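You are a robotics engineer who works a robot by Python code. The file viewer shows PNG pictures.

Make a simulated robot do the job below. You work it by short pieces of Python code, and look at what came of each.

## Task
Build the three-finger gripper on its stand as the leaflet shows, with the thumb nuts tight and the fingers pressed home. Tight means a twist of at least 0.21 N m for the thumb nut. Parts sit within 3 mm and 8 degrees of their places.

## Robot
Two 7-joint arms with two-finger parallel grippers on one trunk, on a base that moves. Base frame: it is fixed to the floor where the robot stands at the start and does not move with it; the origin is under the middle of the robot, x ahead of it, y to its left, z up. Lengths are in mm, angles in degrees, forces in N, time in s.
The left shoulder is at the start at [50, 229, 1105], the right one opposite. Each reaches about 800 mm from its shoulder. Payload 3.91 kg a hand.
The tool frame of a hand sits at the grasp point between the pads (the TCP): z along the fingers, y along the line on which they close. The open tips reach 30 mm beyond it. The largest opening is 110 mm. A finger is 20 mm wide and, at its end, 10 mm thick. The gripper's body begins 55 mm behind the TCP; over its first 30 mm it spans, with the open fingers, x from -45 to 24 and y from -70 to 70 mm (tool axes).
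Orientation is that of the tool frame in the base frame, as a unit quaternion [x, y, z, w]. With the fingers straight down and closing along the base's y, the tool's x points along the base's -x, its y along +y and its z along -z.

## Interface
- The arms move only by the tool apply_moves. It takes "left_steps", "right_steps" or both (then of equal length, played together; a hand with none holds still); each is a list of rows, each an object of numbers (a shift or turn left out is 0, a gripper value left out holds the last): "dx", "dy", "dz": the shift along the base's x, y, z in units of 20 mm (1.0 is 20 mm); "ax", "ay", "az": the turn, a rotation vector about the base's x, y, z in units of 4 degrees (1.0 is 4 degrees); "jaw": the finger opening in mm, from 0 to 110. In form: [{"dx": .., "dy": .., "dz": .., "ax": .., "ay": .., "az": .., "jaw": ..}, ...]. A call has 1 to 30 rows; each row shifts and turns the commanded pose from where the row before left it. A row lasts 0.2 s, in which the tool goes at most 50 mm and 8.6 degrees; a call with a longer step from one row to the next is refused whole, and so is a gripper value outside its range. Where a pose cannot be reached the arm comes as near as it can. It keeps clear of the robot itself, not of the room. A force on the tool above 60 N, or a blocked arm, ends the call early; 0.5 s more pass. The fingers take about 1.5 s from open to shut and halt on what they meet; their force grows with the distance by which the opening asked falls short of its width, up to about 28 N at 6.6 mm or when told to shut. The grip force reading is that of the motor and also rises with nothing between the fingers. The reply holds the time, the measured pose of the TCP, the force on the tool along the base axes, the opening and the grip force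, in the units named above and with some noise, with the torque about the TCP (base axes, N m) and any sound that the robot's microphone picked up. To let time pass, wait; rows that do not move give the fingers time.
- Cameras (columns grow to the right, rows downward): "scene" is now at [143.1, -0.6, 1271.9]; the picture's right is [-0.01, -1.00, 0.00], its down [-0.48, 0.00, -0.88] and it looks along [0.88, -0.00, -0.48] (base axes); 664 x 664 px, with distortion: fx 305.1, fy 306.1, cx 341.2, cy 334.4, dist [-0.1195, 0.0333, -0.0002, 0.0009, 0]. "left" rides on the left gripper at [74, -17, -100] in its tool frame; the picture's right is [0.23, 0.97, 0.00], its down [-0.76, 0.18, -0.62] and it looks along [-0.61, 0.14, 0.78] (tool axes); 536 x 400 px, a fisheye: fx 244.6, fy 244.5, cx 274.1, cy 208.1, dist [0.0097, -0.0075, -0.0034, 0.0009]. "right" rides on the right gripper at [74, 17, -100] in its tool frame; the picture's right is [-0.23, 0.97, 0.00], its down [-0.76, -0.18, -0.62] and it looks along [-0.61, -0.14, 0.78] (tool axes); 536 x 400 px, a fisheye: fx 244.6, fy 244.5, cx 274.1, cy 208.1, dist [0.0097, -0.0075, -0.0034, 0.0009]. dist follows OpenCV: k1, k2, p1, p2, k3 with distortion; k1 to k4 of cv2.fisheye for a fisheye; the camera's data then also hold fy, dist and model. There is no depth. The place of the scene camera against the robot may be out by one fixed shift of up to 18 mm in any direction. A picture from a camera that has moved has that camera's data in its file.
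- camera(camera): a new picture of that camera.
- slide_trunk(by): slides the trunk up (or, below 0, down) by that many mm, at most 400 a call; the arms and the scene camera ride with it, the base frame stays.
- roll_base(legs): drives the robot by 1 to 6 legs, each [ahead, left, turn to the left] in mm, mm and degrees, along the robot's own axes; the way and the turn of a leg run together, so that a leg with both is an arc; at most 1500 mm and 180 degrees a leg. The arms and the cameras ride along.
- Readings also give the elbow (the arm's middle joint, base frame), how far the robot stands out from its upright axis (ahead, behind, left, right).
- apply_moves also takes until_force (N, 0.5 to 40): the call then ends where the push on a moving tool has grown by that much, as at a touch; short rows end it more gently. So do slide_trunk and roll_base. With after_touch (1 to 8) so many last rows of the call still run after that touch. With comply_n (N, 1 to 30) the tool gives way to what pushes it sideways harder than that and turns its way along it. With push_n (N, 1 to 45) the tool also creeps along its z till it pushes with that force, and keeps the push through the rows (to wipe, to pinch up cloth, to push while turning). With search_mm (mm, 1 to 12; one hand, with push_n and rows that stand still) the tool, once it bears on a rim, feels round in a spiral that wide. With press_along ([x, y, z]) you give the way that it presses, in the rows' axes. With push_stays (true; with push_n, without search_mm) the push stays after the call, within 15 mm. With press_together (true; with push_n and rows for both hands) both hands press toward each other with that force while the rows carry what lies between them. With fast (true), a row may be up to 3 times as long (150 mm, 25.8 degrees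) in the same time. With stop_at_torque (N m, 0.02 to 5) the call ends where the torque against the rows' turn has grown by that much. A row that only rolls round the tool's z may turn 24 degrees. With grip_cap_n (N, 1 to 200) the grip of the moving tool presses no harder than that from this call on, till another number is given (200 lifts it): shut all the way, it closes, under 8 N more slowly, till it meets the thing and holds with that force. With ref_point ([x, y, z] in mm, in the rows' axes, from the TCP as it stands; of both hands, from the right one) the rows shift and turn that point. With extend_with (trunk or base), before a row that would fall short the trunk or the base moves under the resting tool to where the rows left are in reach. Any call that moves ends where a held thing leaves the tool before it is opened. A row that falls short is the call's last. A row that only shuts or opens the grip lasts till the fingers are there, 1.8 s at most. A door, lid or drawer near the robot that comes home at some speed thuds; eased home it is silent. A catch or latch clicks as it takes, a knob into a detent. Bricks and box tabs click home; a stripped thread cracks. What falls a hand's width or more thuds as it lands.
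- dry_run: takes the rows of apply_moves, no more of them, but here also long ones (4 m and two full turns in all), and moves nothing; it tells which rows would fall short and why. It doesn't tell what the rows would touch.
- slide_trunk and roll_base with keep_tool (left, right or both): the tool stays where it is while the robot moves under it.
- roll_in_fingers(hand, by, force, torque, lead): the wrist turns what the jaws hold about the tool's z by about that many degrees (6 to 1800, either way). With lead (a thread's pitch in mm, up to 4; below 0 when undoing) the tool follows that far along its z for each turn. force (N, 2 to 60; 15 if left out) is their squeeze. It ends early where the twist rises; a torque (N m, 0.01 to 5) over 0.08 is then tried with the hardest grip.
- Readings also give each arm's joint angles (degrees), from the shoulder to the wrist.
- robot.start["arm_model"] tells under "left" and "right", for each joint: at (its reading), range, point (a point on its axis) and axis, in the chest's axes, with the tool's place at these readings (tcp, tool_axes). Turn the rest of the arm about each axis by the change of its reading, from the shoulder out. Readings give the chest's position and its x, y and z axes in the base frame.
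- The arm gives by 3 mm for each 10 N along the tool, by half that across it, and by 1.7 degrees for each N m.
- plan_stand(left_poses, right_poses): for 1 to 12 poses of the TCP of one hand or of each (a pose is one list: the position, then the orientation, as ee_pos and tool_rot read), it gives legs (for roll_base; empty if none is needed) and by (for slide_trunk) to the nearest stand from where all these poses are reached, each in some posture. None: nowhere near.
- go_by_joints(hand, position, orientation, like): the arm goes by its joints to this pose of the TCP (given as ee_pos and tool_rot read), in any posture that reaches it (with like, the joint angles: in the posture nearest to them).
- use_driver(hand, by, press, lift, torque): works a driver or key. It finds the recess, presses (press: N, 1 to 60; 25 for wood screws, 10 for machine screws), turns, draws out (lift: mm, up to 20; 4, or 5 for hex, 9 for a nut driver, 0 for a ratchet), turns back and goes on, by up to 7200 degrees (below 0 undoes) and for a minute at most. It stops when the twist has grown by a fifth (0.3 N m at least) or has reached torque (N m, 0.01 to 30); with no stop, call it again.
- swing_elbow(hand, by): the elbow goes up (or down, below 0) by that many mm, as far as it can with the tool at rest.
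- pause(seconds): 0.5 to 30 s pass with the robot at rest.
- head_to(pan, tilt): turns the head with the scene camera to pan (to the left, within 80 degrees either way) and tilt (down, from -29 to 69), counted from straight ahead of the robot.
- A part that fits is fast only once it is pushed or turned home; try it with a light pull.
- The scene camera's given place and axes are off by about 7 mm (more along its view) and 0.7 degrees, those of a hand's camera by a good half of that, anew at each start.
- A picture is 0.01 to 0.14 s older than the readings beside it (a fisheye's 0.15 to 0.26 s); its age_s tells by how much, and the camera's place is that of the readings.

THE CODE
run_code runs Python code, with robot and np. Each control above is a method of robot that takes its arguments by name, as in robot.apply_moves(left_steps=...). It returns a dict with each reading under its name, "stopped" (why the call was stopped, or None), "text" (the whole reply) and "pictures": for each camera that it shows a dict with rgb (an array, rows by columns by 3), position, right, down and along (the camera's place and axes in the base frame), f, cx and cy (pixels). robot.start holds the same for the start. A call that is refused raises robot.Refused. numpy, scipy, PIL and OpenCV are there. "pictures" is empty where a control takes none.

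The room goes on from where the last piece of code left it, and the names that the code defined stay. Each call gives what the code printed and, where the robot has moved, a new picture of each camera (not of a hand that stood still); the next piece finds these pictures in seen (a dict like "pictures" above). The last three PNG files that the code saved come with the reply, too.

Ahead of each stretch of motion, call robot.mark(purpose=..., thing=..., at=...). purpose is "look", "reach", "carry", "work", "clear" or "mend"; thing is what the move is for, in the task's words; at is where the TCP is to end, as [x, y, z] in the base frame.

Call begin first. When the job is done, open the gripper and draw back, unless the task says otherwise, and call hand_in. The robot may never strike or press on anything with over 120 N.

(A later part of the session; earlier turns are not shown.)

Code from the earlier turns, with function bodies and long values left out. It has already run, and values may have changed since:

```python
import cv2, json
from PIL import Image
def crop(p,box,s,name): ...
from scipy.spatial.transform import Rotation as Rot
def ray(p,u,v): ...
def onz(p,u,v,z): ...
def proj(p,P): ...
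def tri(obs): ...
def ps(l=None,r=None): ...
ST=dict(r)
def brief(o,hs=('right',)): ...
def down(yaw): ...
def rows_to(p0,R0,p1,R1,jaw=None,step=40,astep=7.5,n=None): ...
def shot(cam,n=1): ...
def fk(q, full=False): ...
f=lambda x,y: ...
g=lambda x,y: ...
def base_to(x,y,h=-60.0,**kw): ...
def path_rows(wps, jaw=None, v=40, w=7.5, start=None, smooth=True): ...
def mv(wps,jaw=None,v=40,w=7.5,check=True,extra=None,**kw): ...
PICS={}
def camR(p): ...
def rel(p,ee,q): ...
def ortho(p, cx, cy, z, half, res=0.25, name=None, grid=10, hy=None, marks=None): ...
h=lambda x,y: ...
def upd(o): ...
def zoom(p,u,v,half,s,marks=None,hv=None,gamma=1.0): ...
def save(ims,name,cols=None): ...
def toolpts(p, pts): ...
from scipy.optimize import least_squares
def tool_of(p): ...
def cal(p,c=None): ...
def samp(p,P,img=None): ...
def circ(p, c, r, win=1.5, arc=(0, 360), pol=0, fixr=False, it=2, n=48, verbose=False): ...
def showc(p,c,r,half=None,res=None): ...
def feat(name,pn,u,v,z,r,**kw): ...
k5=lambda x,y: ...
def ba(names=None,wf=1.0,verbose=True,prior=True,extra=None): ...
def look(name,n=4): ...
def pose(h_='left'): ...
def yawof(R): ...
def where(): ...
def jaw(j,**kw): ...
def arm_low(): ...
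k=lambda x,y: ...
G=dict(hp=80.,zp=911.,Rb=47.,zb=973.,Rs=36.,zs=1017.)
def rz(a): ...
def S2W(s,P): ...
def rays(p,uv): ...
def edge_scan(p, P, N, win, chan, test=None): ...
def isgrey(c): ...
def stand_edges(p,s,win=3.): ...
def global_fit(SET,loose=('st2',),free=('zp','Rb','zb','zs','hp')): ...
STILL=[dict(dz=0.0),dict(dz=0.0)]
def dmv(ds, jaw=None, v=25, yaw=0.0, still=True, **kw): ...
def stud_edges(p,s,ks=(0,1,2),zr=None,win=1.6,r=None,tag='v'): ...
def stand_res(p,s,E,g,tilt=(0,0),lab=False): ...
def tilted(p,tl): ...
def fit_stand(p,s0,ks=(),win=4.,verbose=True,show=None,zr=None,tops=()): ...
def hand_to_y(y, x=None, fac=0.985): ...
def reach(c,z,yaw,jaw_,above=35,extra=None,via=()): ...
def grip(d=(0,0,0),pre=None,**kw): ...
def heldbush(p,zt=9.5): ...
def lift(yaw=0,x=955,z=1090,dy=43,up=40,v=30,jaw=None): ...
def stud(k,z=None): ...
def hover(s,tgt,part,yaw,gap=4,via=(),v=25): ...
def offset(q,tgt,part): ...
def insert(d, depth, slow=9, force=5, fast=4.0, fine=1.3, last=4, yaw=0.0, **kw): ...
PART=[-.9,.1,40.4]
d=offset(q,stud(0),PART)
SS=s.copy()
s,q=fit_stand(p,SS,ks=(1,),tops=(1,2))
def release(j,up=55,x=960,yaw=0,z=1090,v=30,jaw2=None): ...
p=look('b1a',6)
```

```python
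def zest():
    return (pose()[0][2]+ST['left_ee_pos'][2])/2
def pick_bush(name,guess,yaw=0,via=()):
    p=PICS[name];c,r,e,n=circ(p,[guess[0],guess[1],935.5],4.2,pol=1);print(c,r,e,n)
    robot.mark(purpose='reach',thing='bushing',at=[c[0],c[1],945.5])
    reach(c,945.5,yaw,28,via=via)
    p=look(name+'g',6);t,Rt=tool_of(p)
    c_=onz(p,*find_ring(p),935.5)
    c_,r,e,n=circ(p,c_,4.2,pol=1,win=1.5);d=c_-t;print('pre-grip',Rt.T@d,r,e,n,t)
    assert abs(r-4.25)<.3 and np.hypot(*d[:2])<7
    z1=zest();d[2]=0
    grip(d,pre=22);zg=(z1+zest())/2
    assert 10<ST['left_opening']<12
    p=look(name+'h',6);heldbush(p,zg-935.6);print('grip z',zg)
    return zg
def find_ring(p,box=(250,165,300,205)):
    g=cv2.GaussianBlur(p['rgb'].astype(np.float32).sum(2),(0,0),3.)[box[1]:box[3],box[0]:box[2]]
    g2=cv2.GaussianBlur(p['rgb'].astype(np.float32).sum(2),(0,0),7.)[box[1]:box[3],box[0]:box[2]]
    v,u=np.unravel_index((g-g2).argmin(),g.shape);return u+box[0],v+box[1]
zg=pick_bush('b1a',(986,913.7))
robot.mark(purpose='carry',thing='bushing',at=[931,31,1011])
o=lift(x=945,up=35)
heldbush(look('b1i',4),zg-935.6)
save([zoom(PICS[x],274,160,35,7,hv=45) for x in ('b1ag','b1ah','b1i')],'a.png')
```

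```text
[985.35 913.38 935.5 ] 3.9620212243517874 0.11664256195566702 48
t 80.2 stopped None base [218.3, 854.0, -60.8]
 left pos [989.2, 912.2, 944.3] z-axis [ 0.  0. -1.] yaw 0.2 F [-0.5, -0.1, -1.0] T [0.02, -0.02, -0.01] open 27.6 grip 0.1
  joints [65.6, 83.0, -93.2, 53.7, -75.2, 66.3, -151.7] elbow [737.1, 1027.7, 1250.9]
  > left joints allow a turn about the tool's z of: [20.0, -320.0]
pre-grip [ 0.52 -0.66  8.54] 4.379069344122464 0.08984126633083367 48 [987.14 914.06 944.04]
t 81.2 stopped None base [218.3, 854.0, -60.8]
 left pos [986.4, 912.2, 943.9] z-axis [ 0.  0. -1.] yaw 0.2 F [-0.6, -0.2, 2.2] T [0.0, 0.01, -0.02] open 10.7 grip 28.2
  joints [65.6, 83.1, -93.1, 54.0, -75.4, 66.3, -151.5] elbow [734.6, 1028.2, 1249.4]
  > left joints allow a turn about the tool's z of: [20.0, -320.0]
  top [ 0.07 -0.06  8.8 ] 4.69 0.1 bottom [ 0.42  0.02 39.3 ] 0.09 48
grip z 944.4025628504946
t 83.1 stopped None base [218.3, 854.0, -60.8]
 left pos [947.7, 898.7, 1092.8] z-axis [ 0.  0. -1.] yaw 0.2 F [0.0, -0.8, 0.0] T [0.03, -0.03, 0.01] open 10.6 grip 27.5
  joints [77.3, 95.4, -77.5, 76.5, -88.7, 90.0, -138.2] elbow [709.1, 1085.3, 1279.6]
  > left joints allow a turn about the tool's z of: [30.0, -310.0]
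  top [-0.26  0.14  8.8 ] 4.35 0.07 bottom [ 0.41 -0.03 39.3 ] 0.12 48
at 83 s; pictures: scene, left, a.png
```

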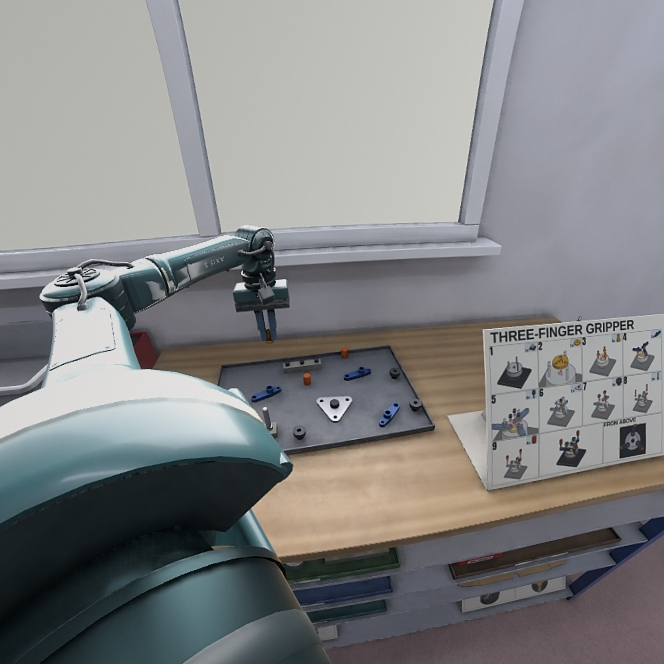

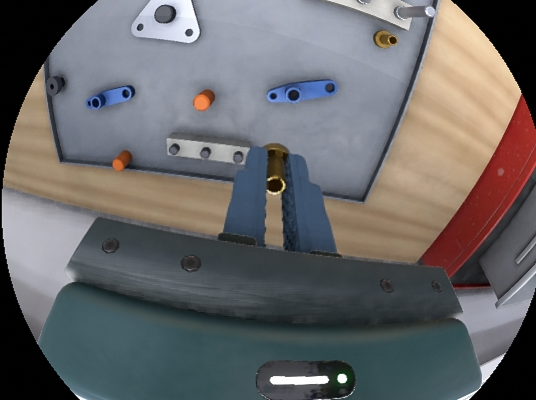

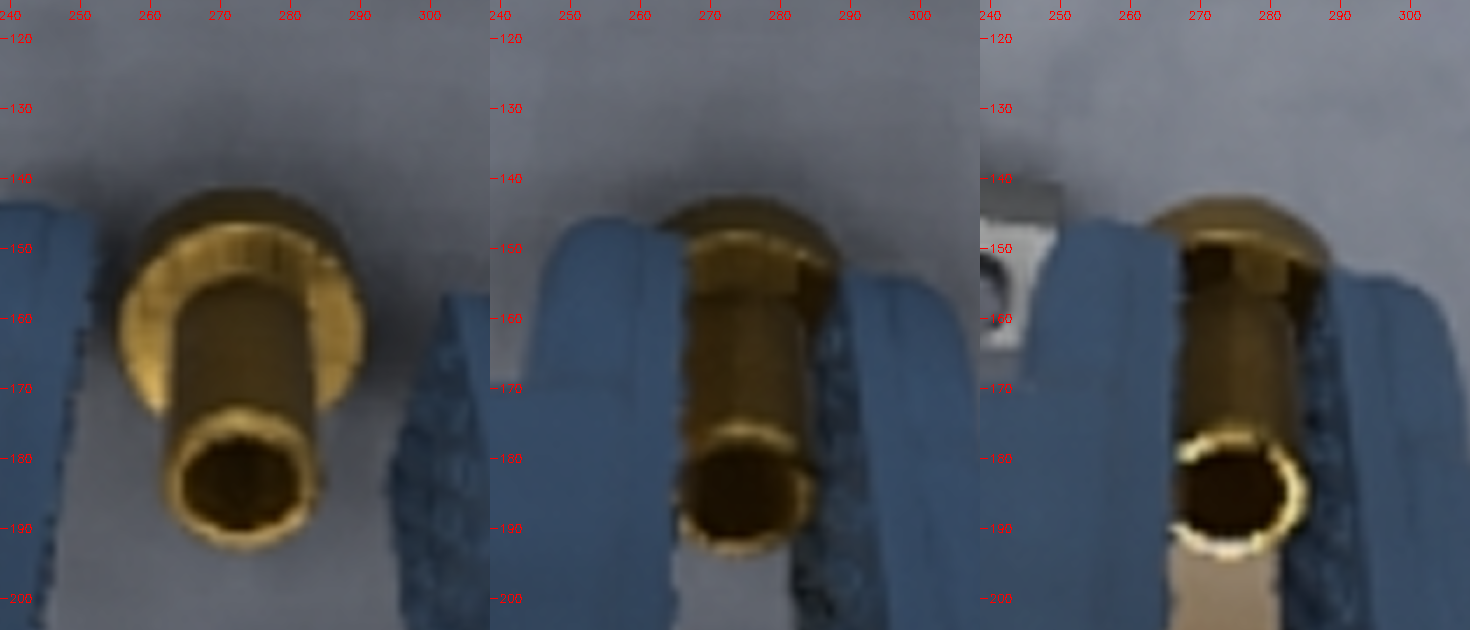

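```python
def arrive(name,y,tops=(1,2),show=None):
    global SS
    hand_to_y(y)
    assert ST['left_opening']>3
    p=look(name,5)
    best=None
    for dx,dy in ((0,0),(0,10),(0,-10),(10,0),(-10,0),(0,20),(0,-20)):
        try:
            s,q=fit_stand(p,SS*[1,1,0,1]+[dx,dy,0,0],win=8,verbose=False)
        except Exception as e: continue
        r=stand_res(q,s,q['E'],G);sc=(np.abs(r)<2).sum()
        if best is None or sc>best[0]: best=(sc,s)
    s,q=fit_stand(p,best[1],tops=tops,show=show);SS=s.copy();return s
PART=[.3,0,39.5]
s=arrive('s_b1',25)
hover(s,stud(1),PART,0)
p=look('s_b1h',8);s,q=fit_stand(p,SS,win=7,ks=(1,),tops=(2,),show='a.png');d=offset(q,stud(1),PART);heldbush(p,9)
```

```text
arm centre line to leaflet top edge 120 shoulder [ 443.1   923.26 1275.58] elbow [ 709.26 1083.41 1281.88] wrist [ 946.33  898.43 1283.01]
t 88.0 stopped None base [218.2, -1.8, -60.7]
 left pos [945.7, 38.5, 1091.7] z-axis [ 0.  0. -1.] yaw -0.2 F [-0.5, -0.2, 0.1] T [0.0, 0.0, -0.03] open 10.6 grip 27.3
  joints [77.2, 95.4, -77.5, 76.4, -88.7, 90.0, -138.2] elbow [707.9, 225.7, 1281.1]
  stand [949.33   0.46   0.23   0.18] sd [0.32 0.51 0.27 0.11] tilt [ 0.1  -0.05] {'p0': (20, 0.7), 'p1': (43, 0.4), 'p2': (50, 0.3), 'p3': (50, 0.4), 'rim': (62, 0.6), 's1': (2, 1.0)}
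t 89.1 stopped None base [218.2, -2.0, -60.7]
 left pos [933.2, 30.9, 1062.6] z-axis [ 0.  0. -1.] yaw -0.2 F [0.2, -0.2, 0.6] T [0.01, -0.03, 0.01] open 10.6 grip 27.7
  joints [74.3, 96.2, -80.6, 80.3, -87.2, 84.1, -135.3] elbow [706.1, 230.5, 1280.9]
  > left joints allow a turn about the tool's z of: [30.0, -300.0]
  stand [950.33  -0.87   0.88   0.23] sd [0.55 0.33 0.35 0.15] tilt [-0.03  0.02] {'p0': (12, 0.9), 'p1': (36, 0.6), 'p3': (50, 0.5), 'rim': (40, 0.7), 'v1-': (7, 1.2), 'v1+': (13, 0.6)}
  offset to target [-1.06  0.3  -3.64] tool yaw rel -0.36 lean [-0.03 -0.12]
  top [-0.27  0.81  9.  ] 5.18 0.18 bottom [ 0.29  0.02 39.5 ] 0.09 48
at 89 s; pictures: scene, right, left, a.png
```

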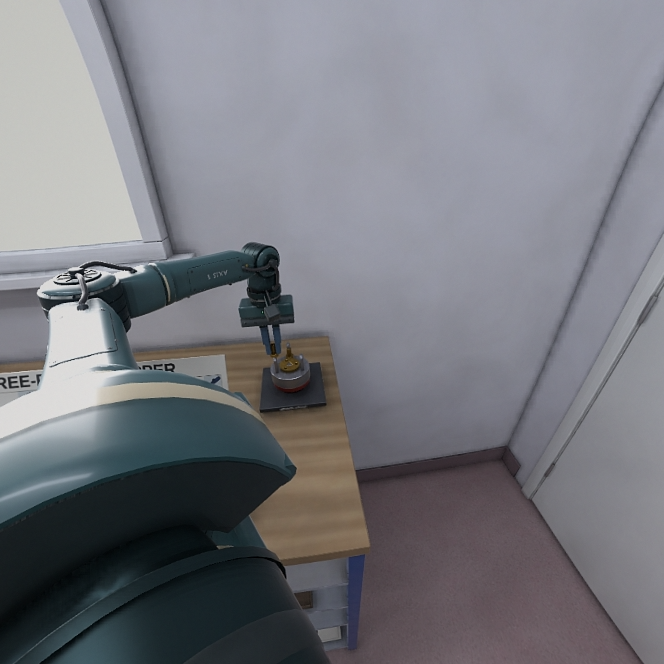

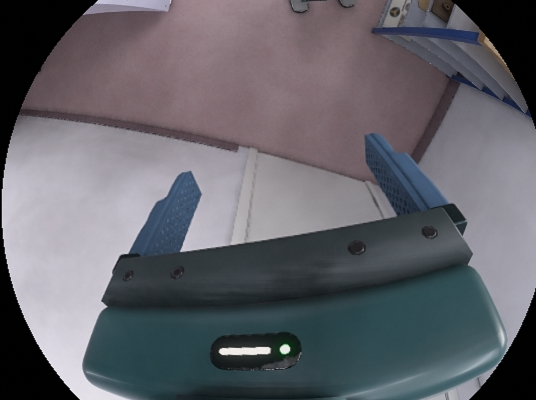

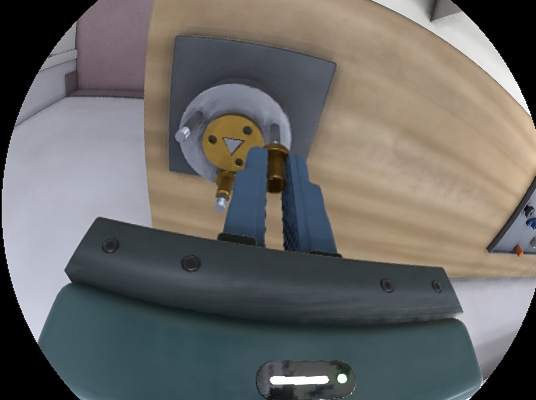

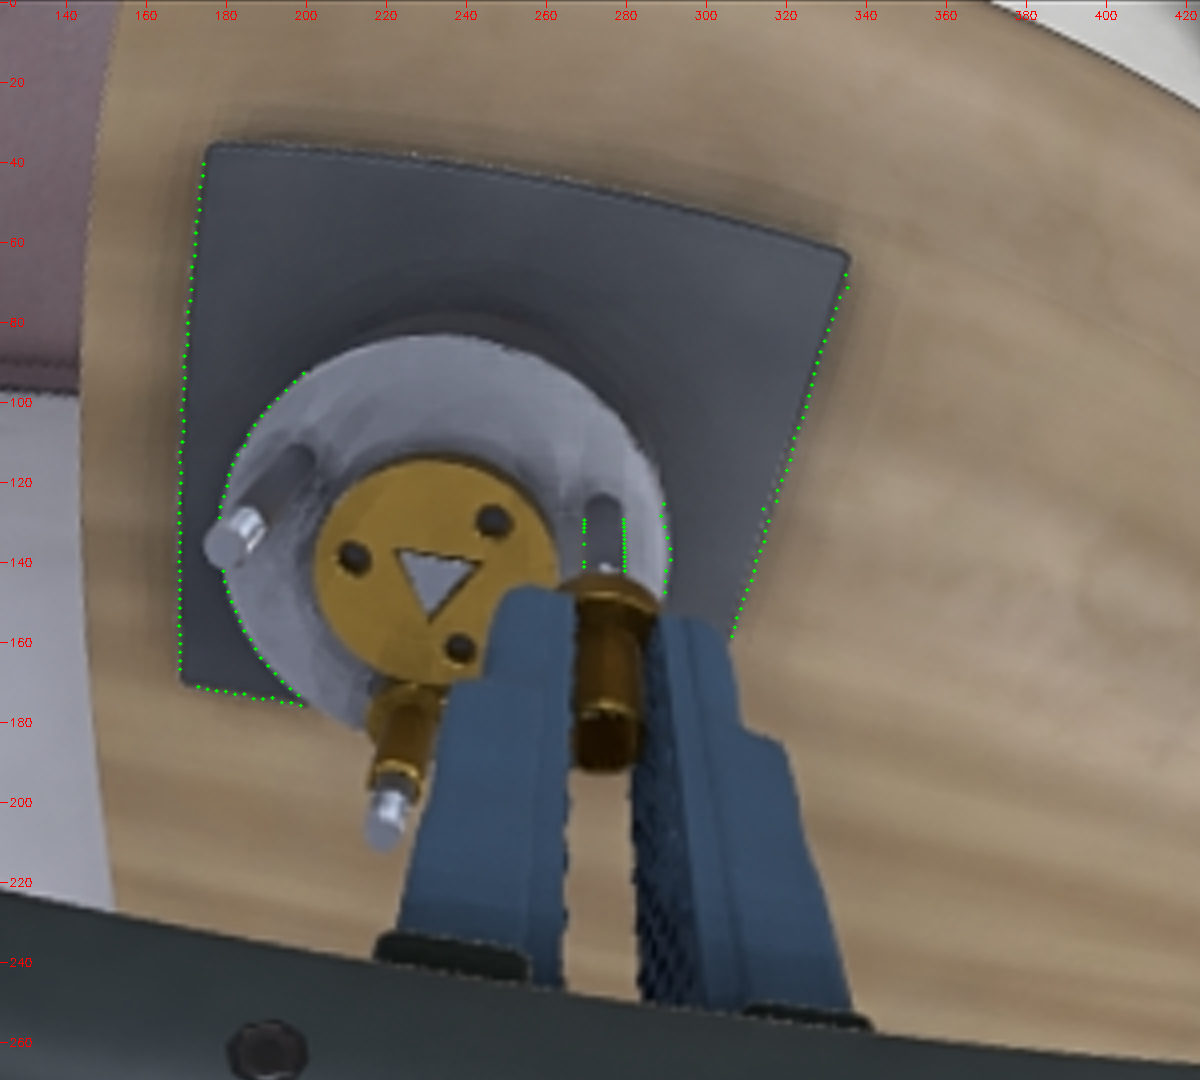

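```python
def W2S(s,P): return (rz(-s[3])@(np.atleast_2d(P)-np.array(s[:3])).T).T
def disc_holes(q,ks=(0,1,2),ref=None):
    out={}
    for k_ in ks:
        g=ref[k_] if ref else rz(120*k_+25.7)@[17,0,978.]
        c,r,e,n=circ(q,S2W(q['s'],g)[0],3.7,pol=1,win=1.2);out[k_]=W2S(q['s'],c)[0];print('   hole',k_,out[k_],'vs',out[k_]-g,round(r,2),round(e,2),n)
    return out
for nm in ('st6','s_b3h','s_b3s'):
    _s,_q=fit_stand(PICS[nm],[949.3,0,0,.2],ks=(1,),tops=(1,),verbose=False);print(nm);DH=disc_holes(_q)
print('now');disc_holes(q)
c,r,e,n=circ(q,S2W(s,stud(2))[0],3,win=1.2);print(W2S(s,c)-stud(2),r,e,n)
```

```text
st6
   hole 0 [ 15.61   7.84 978.  ] vs [0.29 0.46 0.  ] 3.93 0.1 48
   hole 1 [-13.96  10.2  978.  ] vs [0.08 0.62 0.  ] 3.82 0.13 48
   hole 2 [ -1.53 -16.66 978.  ] vs [-0.25  0.3   0.  ] 3.86 0.1 48
s_b3h
   hole 0 [ 15.24   7.63 978.  ] vs [-0.08  0.26  0.  ] 3.84 0.08 48
   hole 1 [-13.95   9.88 978.  ] vs [0.09 0.3  0.  ] 4.09 0.12 48
   hole 2 [ -1.49 -16.91 978.  ] vs [-0.22  0.04  0.  ] 3.86 0.06 44
s_b3s
   hole 0 [ 15.07   7.76 978.  ] vs [-0.25  0.39  0.  ] 3.76 0.12 44
   hole 1 [-13.83  10.17 978.  ] vs [0.21 0.59 0.  ] 4.21 0.04 44
   hole 2 [ -1.64 -16.61 978.  ] vs [-0.37  0.35  0.  ] 3.68 0.17 47
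now
   hole 0 [ 15.56   7.99 978.  ] vs [0.24 0.62 0.  ] 3.36 0.11 48
   hole 1 [-14.25  10.4  978.  ] vs [-0.21  0.82  0.  ] 3.78 0.18 48
   hole 2 [ -1.39 -16.28 978.  ] vs [-0.12  0.67  0.  ] 3.51 0.15 46
[[-0.84 -0.06  0.  ]] 3.4223052531304017 0.1072061886028437 35
at 89 s; pictures: none, as the robot has not moved
```

```python
SS=s.copy()
HOLE={0:np.array([15.3,7.7,978.]),1:np.array([-13.95,10.05,978.]),2:np.array([-1.55,-16.75,978.])}
o=insert(d+[0,.15,0],51.5)
p=look('s_b1s',6);s,q=fit_stand(p,SS,ks=(),tops=(2,));offset(q,stud(1,970.5),PART)
```

```text
t 94.3 stopped stopped in row 23 (left hand): the force on the tool changed by as much as was asked; the commanded pose now lies on the row's line, as far along as the tool got base [218.2, -2.0, -60.7]
 left pos [930.6, 29.5, 1011.1] z-axis [ 0. -0. -1.] yaw -0.2 F [0.6, -0.6, 1.4] T [0.06, -0.02, 0.01] open 10.6 grip 28.1
  joints [69.4, 94.7, -85.4, 79.2, -85.2, 74.6, -135.5] elbow [713.3, 220.6, 1276.6]
  > left joints allow a turn about the tool's z of: [30.0, -300.0]
  > stopped in row 23 (left hand): the force on the tool changed by as much as was asked; the commanded pose now lies on the row's line, as far along as the tool got
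  went down 52.3 of 51.5 expected
  stand [949.94   0.07  -0.59   0.26] sd [0.52 0.41 0.26 0.15] tilt [-0.04  0.02] {'p0': (10, 1.2), 'p1': (35, 0.5), 'p3': (39, 0.6), 'rim': (25, 0.4)}
  offset to target [ 0.55 -0.3   0.16] tool yaw rel -0.49 lean [ 0.08 -0.18]
at 94 s; pictures: scene, left
```

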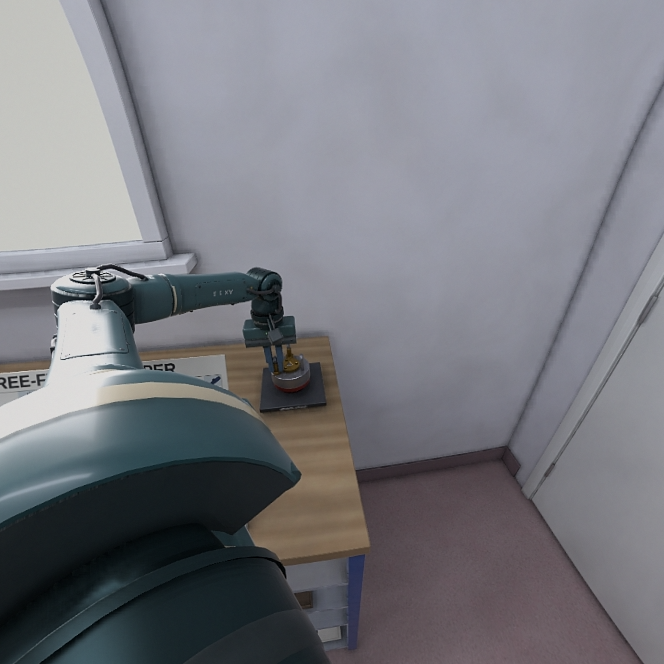

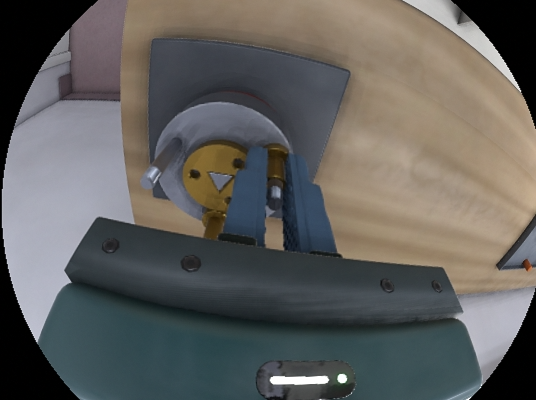

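```python
robot.mark(purpose='clear',thing='bushing',at=[935,41,1090])
release(28,up=45,x=925)
robot.mark(purpose='reach',thing='bushing',at=[837,998,945.5])
hand_to_y(975)
o=upd(robot.pause(seconds=.5))
p=look('b2a',6)
_=ortho(p,900,950,935,130,0.3,'a.png',grid=20,hy=170)
print(tri([(PICS['disc1'],*h(1553,640)),(PICS['tray0'],*h(1258,204))]))
print(tri([(PICS['disc1'],*h(1448,520)),(PICS['tray0'],*h(1192,183))]))
```

```text
t 96.1 stopped None base [218.2, -2.0, -60.7]
 left pos [930.3, 41.2, 1090.8] z-axis [ 0. -0. -1.] yaw 0.2 F [0.2, 0.1, 0.6] T [-0.04, -0.01, -0.01] open 27.8 grip 0.1
  joints [73.5, 98.3, -75.3, 81.7, -87.4, 88.5, -135.3] elbow [698.0, 235.4, 1284.7]
  > left joints allow a turn about the tool's z of: [30.0, -300.0]
  arm centre line to leaflet top edge 124 shoulder [ 443.02   66.51 1275.  ] elbow [ 702.02  237.68 1287.11] wrist [ 930.03   41.71 1281.33]
t 101.4 stopped None base [217.4, 936.4, -61.0]
 left pos [928.8, 978.0, 1091.3] z-axis [ 0. -0. -1.] yaw -0.0 F [-0.1, -0.2, 0.3] T [0.0, 0.01, 0.01] open 27.8 grip 0.0
  joints [73.5, 98.3, -75.3, 81.7, -87.4, 88.5, -135.3] elbow [701.4, 1175.0, 1287.5]
(array([ 800.51, 1002.45,  981.71]), [array([-0.1,  0.7]), array([-0.5, -0.1])])
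(array([ 800.22, 1001.68,  922.8 ]), [array([-0.1,  1.3]), array([-0.9, -0.1])])
at 102 s; pictures: scene, right, left, a.png
```

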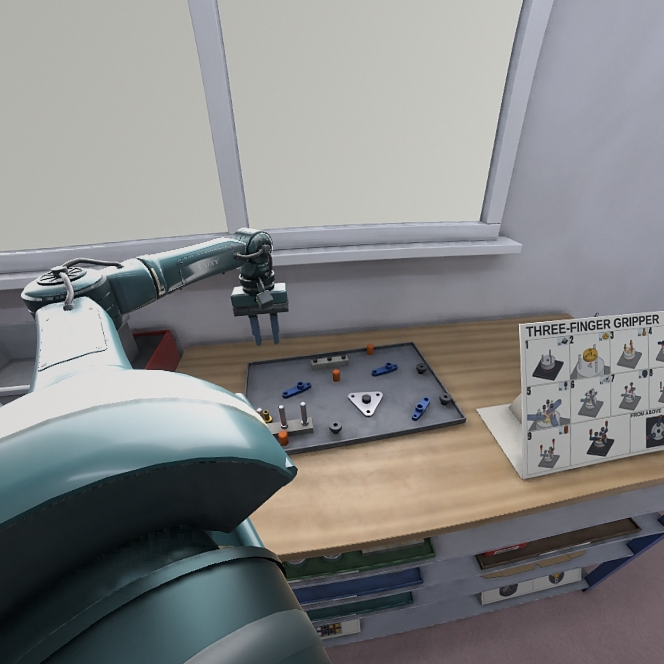

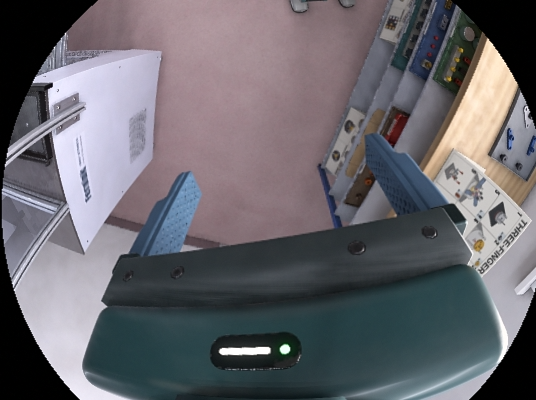

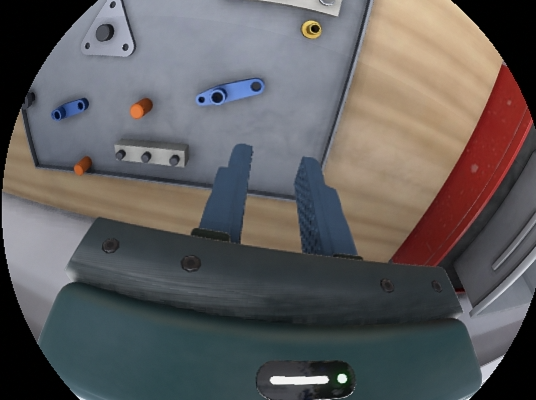

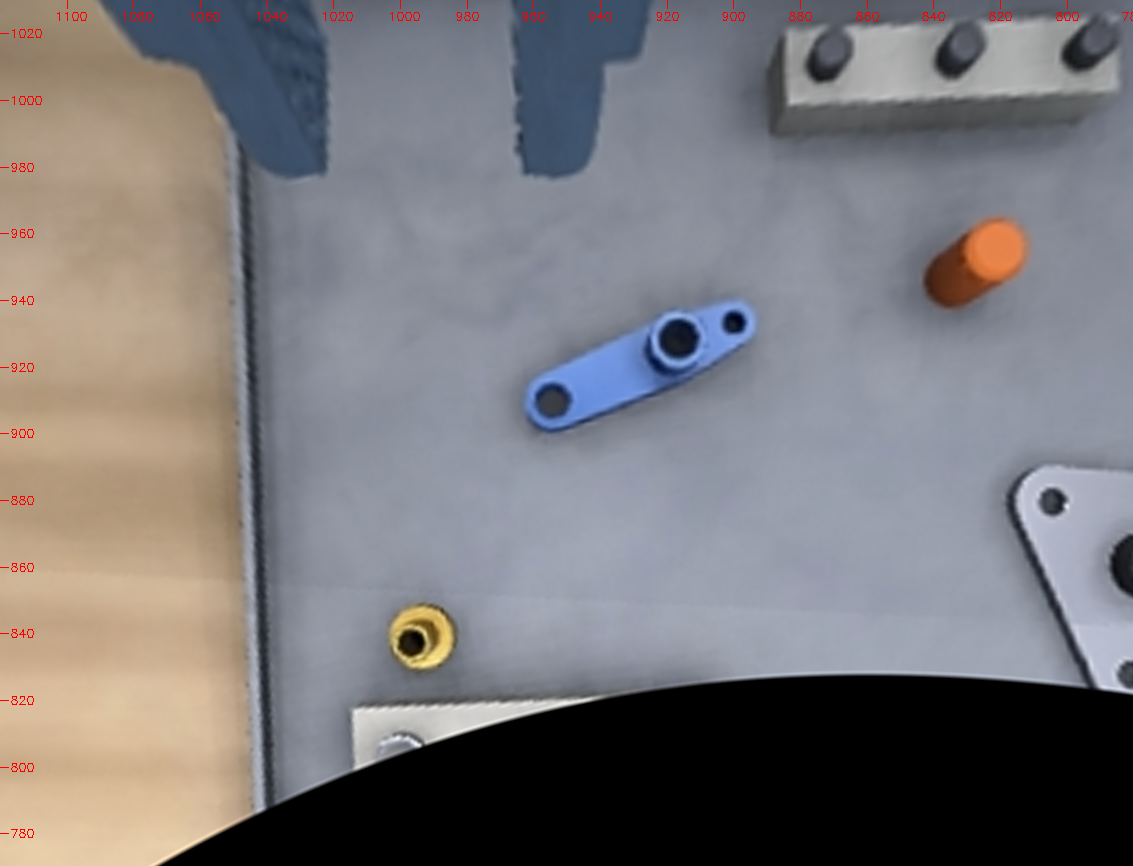

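```python
zg=pick_bush('b2a',(837.3,996.7))
robot.mark(purpose='carry',thing='bushing',at=[931,-31,1011])
o=lift(x=945,up=40)
heldbush(look('b2i',4),zg-935.6)
save([zoom(PICS[x],274,160,35,7,hv=45) for x in ('b2ag','b2ah','b2i')],'a.png')
```

```text
[837.27 996.64 935.5 ] 4.100860513911368 0.09375679565033357 48
t 103.8 stopped None base [217.4, 936.5, -61.0]
 left pos [838.7, 998.3, 945.6] z-axis [ 0. -0. -1.] yaw -0.0 F [0.2, -0.6, 0.0] T [0.02, -0.02, -0.03] open 27.8 grip 0.0
  joints [61.6, 104.3, -95.3, 100.5, -88.8, 56.2, -123.3] elbow [684.4, 1199.3, 1298.0]
  > left joints allow a turn about the tool's z of: [50.0, -290.0]
pre-grip [ 0.07 -1.96  9.15] 4.320147899492549 0.08747006623155551 48 [838.03 997.73 944.65]
t 104.9 stopped None base [217.4, 936.5, -61.0]
 left pos [838.1, 994.6, 945.0] z-axis [-0. -0. -1.] yaw -0.0 F [-0.4, 0.2, 0.1] T [0.01, 0.01, 0.02] open 10.9 grip 27.8
  joints [61.6, 103.8, -95.0, 100.4, -88.7, 56.7, -123.1] elbow [686.0, 1194.2, 1299.6]
  > left joints allow a turn about the tool's z of: [50.0, -290.0]
  top [-0.91  0.34  9.33] 4.31 0.1 bottom [ 0.2   0.24 39.84] 0.11 45
grip z 944.9381565018535
t 106.9 stopped None base [217.4, 936.5, -61.0]
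 left pos [946.7, 979.4, 1091.3] z-axis [ 0.  0. -1.] yaw -0.0 F [-0.6, -0.4, -0.5] T [0.01, 0.0, 0.02] open 10.9 grip 28.1
  joints [66.9, 95.6, -67.6, 75.7, -88.0, 90.0, -138.5] elbow [708.7, 1163.7, 1280.1]
  > left joints allow a turn about the tool's z of: [30.0, -310.0]
  top [-0.9   0.26  9.34] 4.36 0.09 bottom [-0.11  0.06 39.84] 0.14 48
at 107 s; pictures: scene, left, a.png
```

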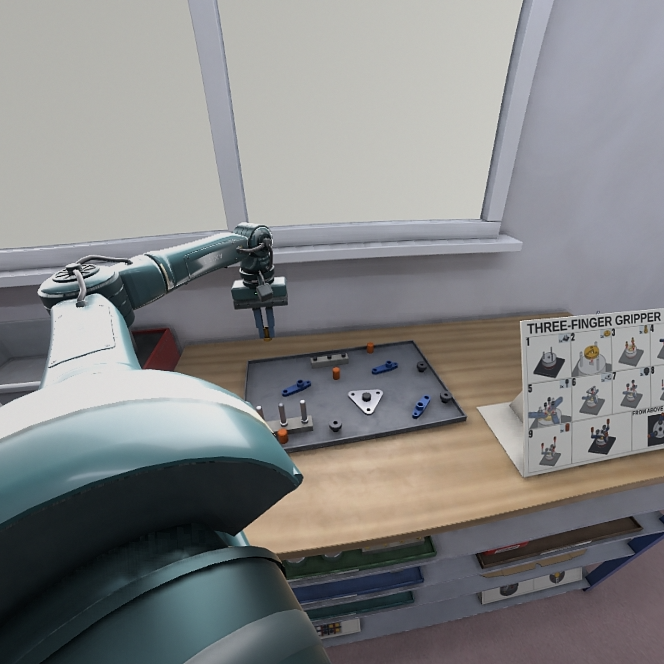

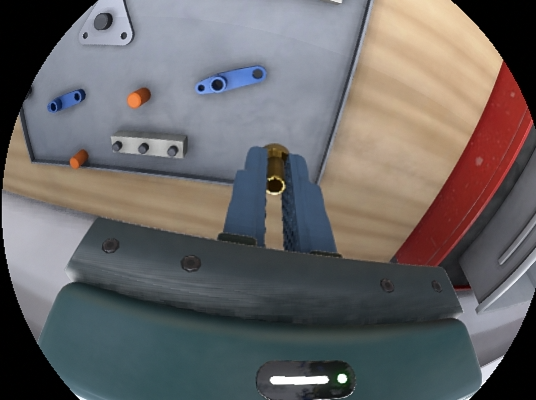

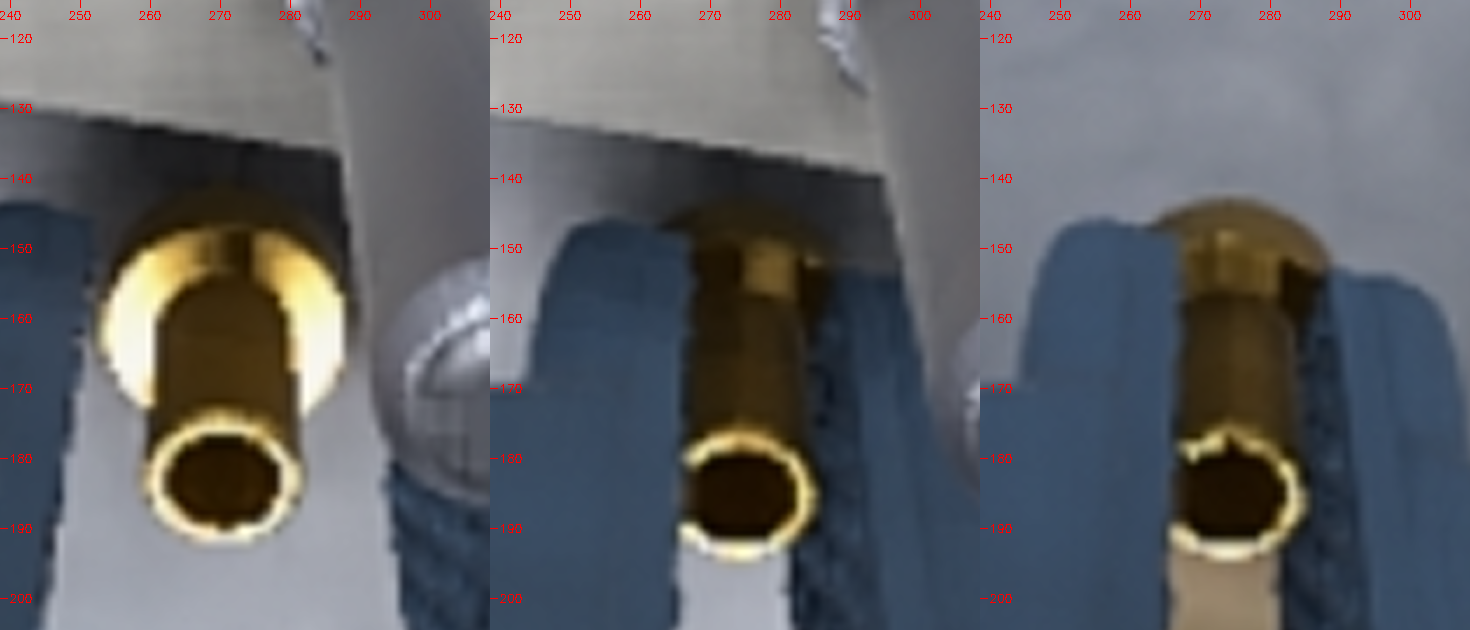

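```python
_stand_res0=stand_res
PTS={}
def stand_res(p,s,E,g,tilt=(0,0),lab=False):
    out=_stand_res0(p,s,{k:v for k,v in E.items() if k[0] not in 'cn'},g,tilt,True)
    T=Rot.from_rotvec([tilt[0],tilt[1],0],degrees=True).as_matrix();cam=rz(-s[3])@(p['position']-np.array(s[:3]))
    for k,uv in E.items():
        if k[0] not in 'cn': continue
        d=rays(p,uv)@T.T@rz(-s[3]).T
        z=PTS[k][0][2] if k[0]=='c' else g['zt']
        Q=cam+d*((z-cam[2])/d[:,2])[:,None];sc=np.linalg.norm(Q-cam,axis=1)/244.
        out[k]=(Q[0,:2]-PTS[k][0][:2])/sc[0]/.12 if k[0]=='c' else (Q@(rz(90*int(k[1]))@[1,0,0])-g['hp'])/sc/.6
    return out if lab else np.concatenate(list(out.values()))
for k_ in HOLE: PTS['ch%d'%k_]=(HOLE[k_],3.8,1)
def near_edges(p,s,win=3.):
    cam=rz(-s[3])@(p['position']-np.array(s[:3]));E={}
    for k in range(4):
        n=rz(90*k)@[1,0,0];t=rz(90*k)@[0,1,0]
        if cam@n<=G['hp']-1: continue
        P=np.array([n*G['hp']+t*a+[0,0,G['zt']] for a in np.linspace(-74,74,50)])
        e=edge_scan(p,S2W(s,P),np.tile(rz(s[3])@n,(len(P),1)),win+1.5,lambda I:I[...,0]-.8*I[...,2],lambda a,b:isgrey(a)&(b[:,0]>b[:,2]*1.18)&(b[:,0]<b[:,2]*1.9)&(b[:,0]>a[:,0]+15))
        if len(e)>4: E['n%d'%k]=e
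    return E
G['zt']=902.
def fit_stand(p,s0,ks=(),win=4.,verbose=True,show=None,zr=None,tops=(),pts=(),near=True):
    s=np.array(s0,float)[:4];tl=np.zeros(2)
    for w_ in (win,2.5,2.):
        q=tilted(p,tl);E=stand_edges(q,s,w_)
        if near: E.update(near_edges(q,s,w_))
        if w_<=2.5:
            E.update(stud_edges(q,s,ks,zr))
            for k_ in tops:
                c0=S2W(s,rz(120*k_)@[36,0,G['zs']])[0];c,r,e,n=circ(q,c0,3,win=1.2)
                if abs(r-3)<.25 and e<.12 and n>36: E['s%d'%k_]=proj(q,c)
            for k_ in pts:
                P,r0,pol=PTS[k_];c,r,e,n=circ(q,S2W(s,P)[0],r0,pol=pol,win=1.2)
                if abs(r-r0)<.5 and e<.2 and n>36: E[k_]=proj(q,c)
        f_=lambda x:np.concatenate([v*(.4 if k[0]not in 'sc' else 1) for k,v in stand_res(p,x[:4],E,G,x[4:],True).items()]+[[x[2]/.9,x[4]/.12,x[5]/.12]])
        o=least_squares(f_,np.concatenate([s,tl]),loss='soft_l1');s=o.x[:4];tl=o.x[4:]
    sd=np.sqrt(np.diag(np.linalg.inv(o.jac.T@o.jac)))
    if verbose: print('  stand',s,'sd',sd[:4],'tilt',tl,{k:(len(v),round(float(np.median(np.abs(v))),1)) for k,v in stand_res(p,s,E,G,tl,True).items()})
    if show: Image.fromarray(zoom(p,274,135,150,4,np.concatenate(list(E.values())),hv=135)).save(show)
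    q=tilted(p,tl);q['s']=s;q['E']=E
    return s,q
for nm in ('s_b1h','s_b1s'):
    _s,_q=fit_stand(PICS[nm],[950,0,0,.2],pts=('ch0','ch1','ch2') if nm=='s_b1h' else ('ch2',),near=False);offset(_q,stud(1,970.5),[.3,0,39.5])
    E_=near_edges(_q,_s);print({k:np.median(v) for k,v in stand_res(_q,_s,E_,G,lab=True).items()})
PART=[-.15,.1,39.8]
s=arrive('s_b2',-20)
hover(s,stud(2),PART,0)
p=look('s_b2h',8);s,q=fit_stand(p,SS,win=7,ks=(2,),tops=(1,),pts=('ch0','ch1','ch2'),show='a.png');d=offset(q,stud(2),PART);heldbush(p,9.3)
```

```text
stand [950.43  -0.1    0.91   0.23] sd [0.37 0.31 0.35 0.14] tilt [0.12 0.01] {'p0': (12, 0.8), 'p1': (36, 0.6), 'p3': (50, 0.4), 'rim': (41, 1.2), 'ch0': (2, 0.9), 'ch1': (2, 2.3), 'ch2': (2, 1.2)}
  offset to target [ -0.97   0.71 -51.56] tool yaw rel -0.36 lean [-0.03  0.03]
{'n2': np.float64(0.057812976534852595)}
  stand [950.01   0.75  -0.66   0.26] sd [0.29 0.35 0.25 0.15] tilt [0.12 0.01] {'p0': (10, 0.8), 'p1': (35, 0.4), 'p3': (39, 0.5), 'rim': (24, 1.1), 'ch2': (2, 0.7)}
  offset to target [ 0.6  -0.01  0.04] tool yaw rel -0.49 lean [ 0.08 -0.02]
{'n2': np.float64(-0.12531353908520976)}
  arm centre line to leaflet top edge 118 shoulder [ 441.42 1005.36 1268.01] elbow [ 709.23 1162.38 1279.63] wrist [ 946.81  978.07 1280.26]
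t 112.4 stopped None base [225.7, -43.3, -59.7]
 left pos [951.9, 13.8, 1089.5] z-axis [ 0.  0. -1.] yaw 1.3 F [-0.4, 0.0, -0.8] T [0.0, 0.01, 0.03] open 10.9 grip 28.2
  joints [66.9, 95.7, -67.6, 75.9, -88.0, 89.9, -138.3] elbow [711.4, 194.0, 1279.9]
  stand [949.49  -0.98   1.76   0.32] sd [0.52 0.53 0.3  0.11] tilt [-0.06  0.01] {'p0': (21, 0.4), 'p1': (49, 0.5), 'p2': (50, 0.4), 'p3': (50, 0.3), 'rim': (70, 0.3)}
t 113.6 stopped None base [225.7, -43.4, -59.7]
 left pos [931.0, -31.4, 1062.9] z-axis [-0.   -0.01 -1.  ] yaw -0.1 F [0.4, -0.4, -0.3] T [0.0, 0.04, -0.02] open 10.9 grip 27.7
  joints [64.0, 92.6, -69.4, 81.3, -88.0, 84.6, -131.6] elbow [719.5, 177.4, 1280.5]
  > left joints allow a turn about the tool's z of: [40.0, -300.0]
  stand [948.71   1.02  -0.44   0.27] sd [0.4  0.28 0.25 0.12] tilt [0.02 0.01] {'p0': (10, 0.3), 'p1': (40, 0.7), 'p3': (45, 0.7), 'rim': (27, 0.7), 'v2-': (8, 2.6), 'v2+': (8, 2.0), 's1': (2, 1.8), 'n2': (42, 0.1), 'ch1': (2, 1.9)}
  offset to target [ 0.32  1.58 -4.46] tool yaw rel -0.23 lean [ 0.2  -0.15]
  top [ 0.3  -0.24  9.3 ] 4.2 0.15 bottom [-0.11  0.19 39.8 ] 0.15 43
at 114 s; pictures: scene, right, left, a.png
```

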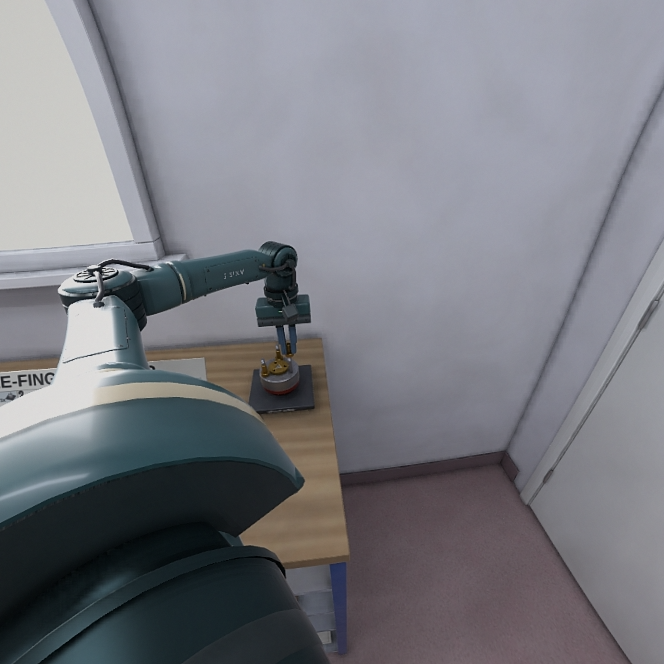

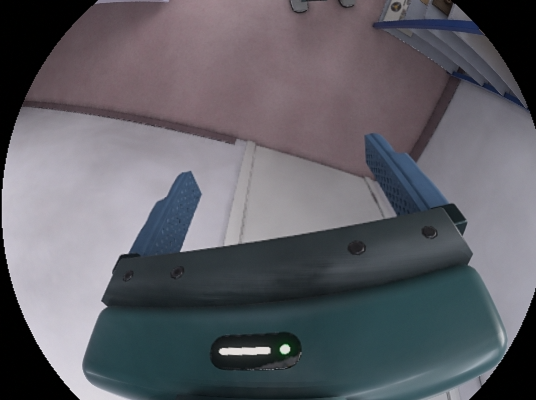

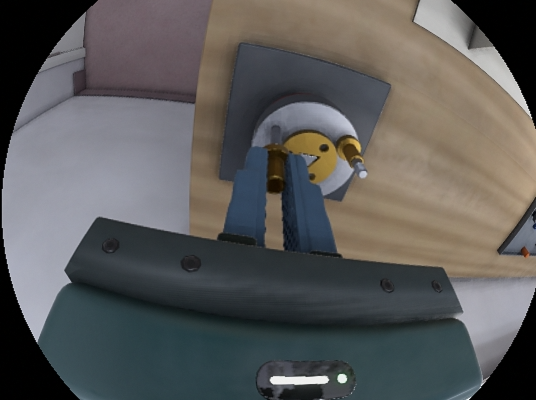

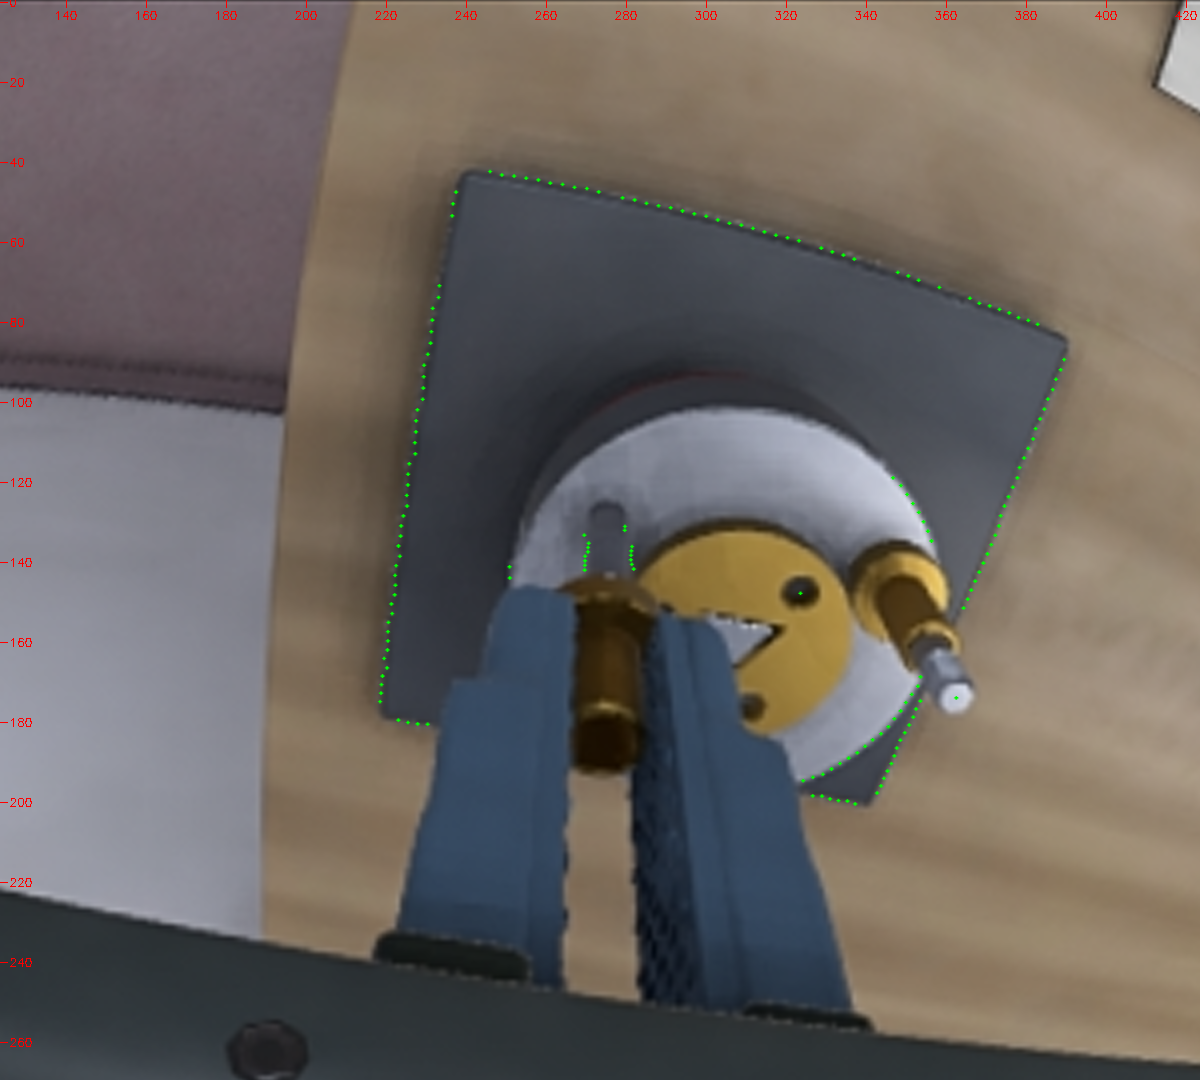

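```python
SS=s.copy()
o=insert(d+[0,-.1,0],52.3)
p=look('s_b2s',6);s,q=fit_stand(p,SS,ks=(),tops=(1,),pts=('ch1',));offset(q,stud(2,970.5),PART)
```

```text
t 118.8 stopped stopped in row 24 (left hand): the force on the tool changed by as much as was asked; the commanded pose now lies on the row's line, as far along as the tool got base [225.7, -43.5, -59.7]
 left pos [931.9, -32.1, 1011.4] z-axis [-0.   -0.01 -1.  ] yaw -0.1 F [-0.8, 0.1, 0.2] T [0.01, 0.01, 0.01] open 10.9 grip 28.0
  joints [58.9, 91.1, -73.4, 79.7, -86.7, 75.6, -132.1] elbow [721.3, 171.2, 1273.7]
  > left joints allow a turn about the tool's z of: [40.0, -300.0]
  > stopped in row 24 (left hand): the force on the tool changed by as much as was asked; the commanded pose now lies on the row's line, as far along as the tool got
  went down 52.4 of 52.3 expected
  stand [948.8   -0.32  -1.3    0.1 ] sd [0.38 0.29 0.19 0.12] tilt [0.03 0.  ] {'p0': (6, 0.5), 'p1': (27, 0.4), 'p3': (50, 0.5), 'rim': (12, 1.4), 's1': (2, 2.1), 'n2': (35, 0.5), 'ch1': (2, 4.7)}
  offset to target [0.2  0.03 0.09] tool yaw rel -0.18 lean [-0.01 -0.26]
at 119 s; pictures: scene, left
```

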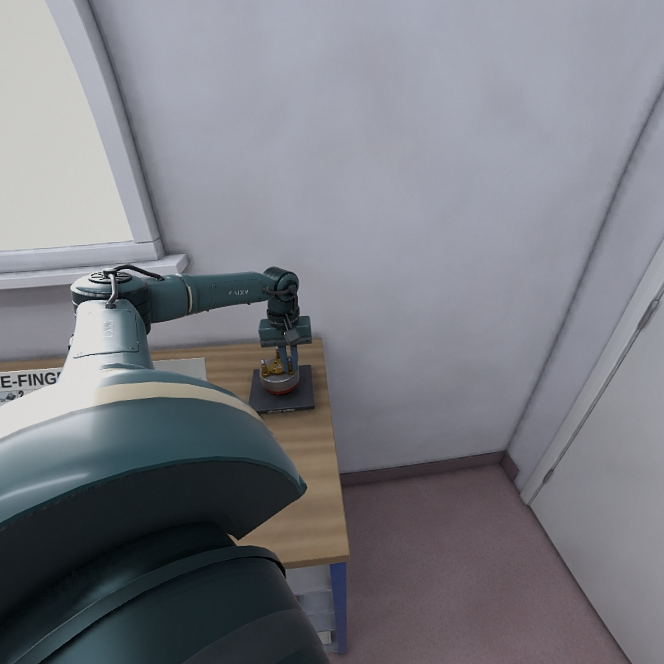

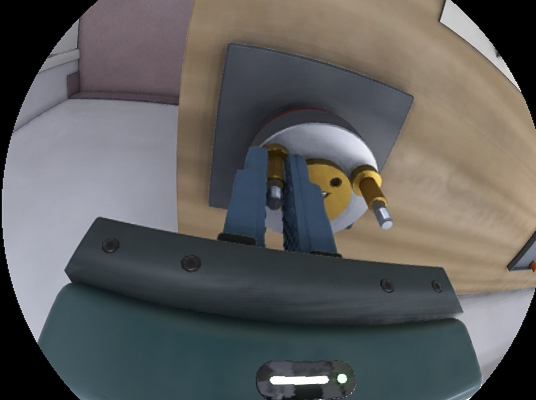

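```python
ims=[]
def meas(pn,g,r0,pol=1,win=2.,**kw):
    p=PICS[pn] if isinstance(pn,str) else pn
    c,r,e,n=circ(p,g,r0,pol=pol,win=win,**kw);c,r,e,n=circ(p,c,r,pol=pol,win=1.,**kw);ims.append(showc(p,c,r));print('  ',c,'r %.2f e %.2f n %d'%(r,e,n));return c
for pn in ('b3b','b3e'):
    print(pn,'lever2');a=meas(pn,[806,645,926],6.2);b=meas(pn,[836,615,913],5.5);c=meas(pn,[790,661,913],3.8);meas(pn,a,8.5,pol=-1,win=1.2)
    print(np.linalg.norm((b-a)[:2]),np.linalg.norm((c-a)[:2]),np.degrees(np.arctan2(*(b-c)[1::-1])))
print('lever1');a=meas('b2a',[930,917,926],6.2);b=meas('b2a',[914,956,913],5.5);c=meas('b2a',[939,897,913],3.8);print(np.degrees(np.arctan2(*(b-c)[1::-1])))
print('lever3');a=meas('b3d',[969,675,926],6.2);b=meas('b3d',[959,715,913],5.5);c=meas('b3d',[975,654,913],3.8);print(np.degrees(np.arctan2(*(b-c)[1::-1])))
save(ims,'a.png',7)
_=ortho(PICS['b3b'],815,620,913,50,0.1,'b.png',hy=65)
```

```text
b3b lever2
   [806.3  644.51 926.  ] r 7.20 e 0.21 n 37
   [835.88 618.39 913.  ] r 6.12 e 0.05 n 41
   [789.65 660.97 913.  ] r 4.41 e 0.16 n 28
   [805.18 645.09 926.  ] r 8.46 e 0.24 n 35
39.45755425076559 23.41979011419965 -42.65186674861065
b3e lever2
   [806.83 645.35 926.  ] r 6.39 e 0.29 n 33
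   [835.6  613.96 913.  ] r 5.28 e 0.24 n 29
   [790.01 660.48 913.  ] r 3.81 e 0.39 n 29
   [806.81 646.41 926.  ] r 8.15 e 0.33 n 30
42.584938762619934 22.623809098063504 -45.57393241865665
lever1
   [930.89 914.95 926.  ] r 6.31 e 0.05 n 48
   [914.33 953.73 913.  ] r 5.88 e 0.09 n 48
   [939.77 894.61 913.  ] r 3.73 e 0.12 n 48
113.27728622947288
lever3
   [968.86 674.75 926.  ] r 6.09 e 0.05 n 48
   [958.97 715.63 913.  ] r 5.67 e 0.09 n 48
   [974.37 653.66 913.  ] r 3.67 e 0.09 n 48
103.9573444492252
at 119 s; pictures: b.png
```

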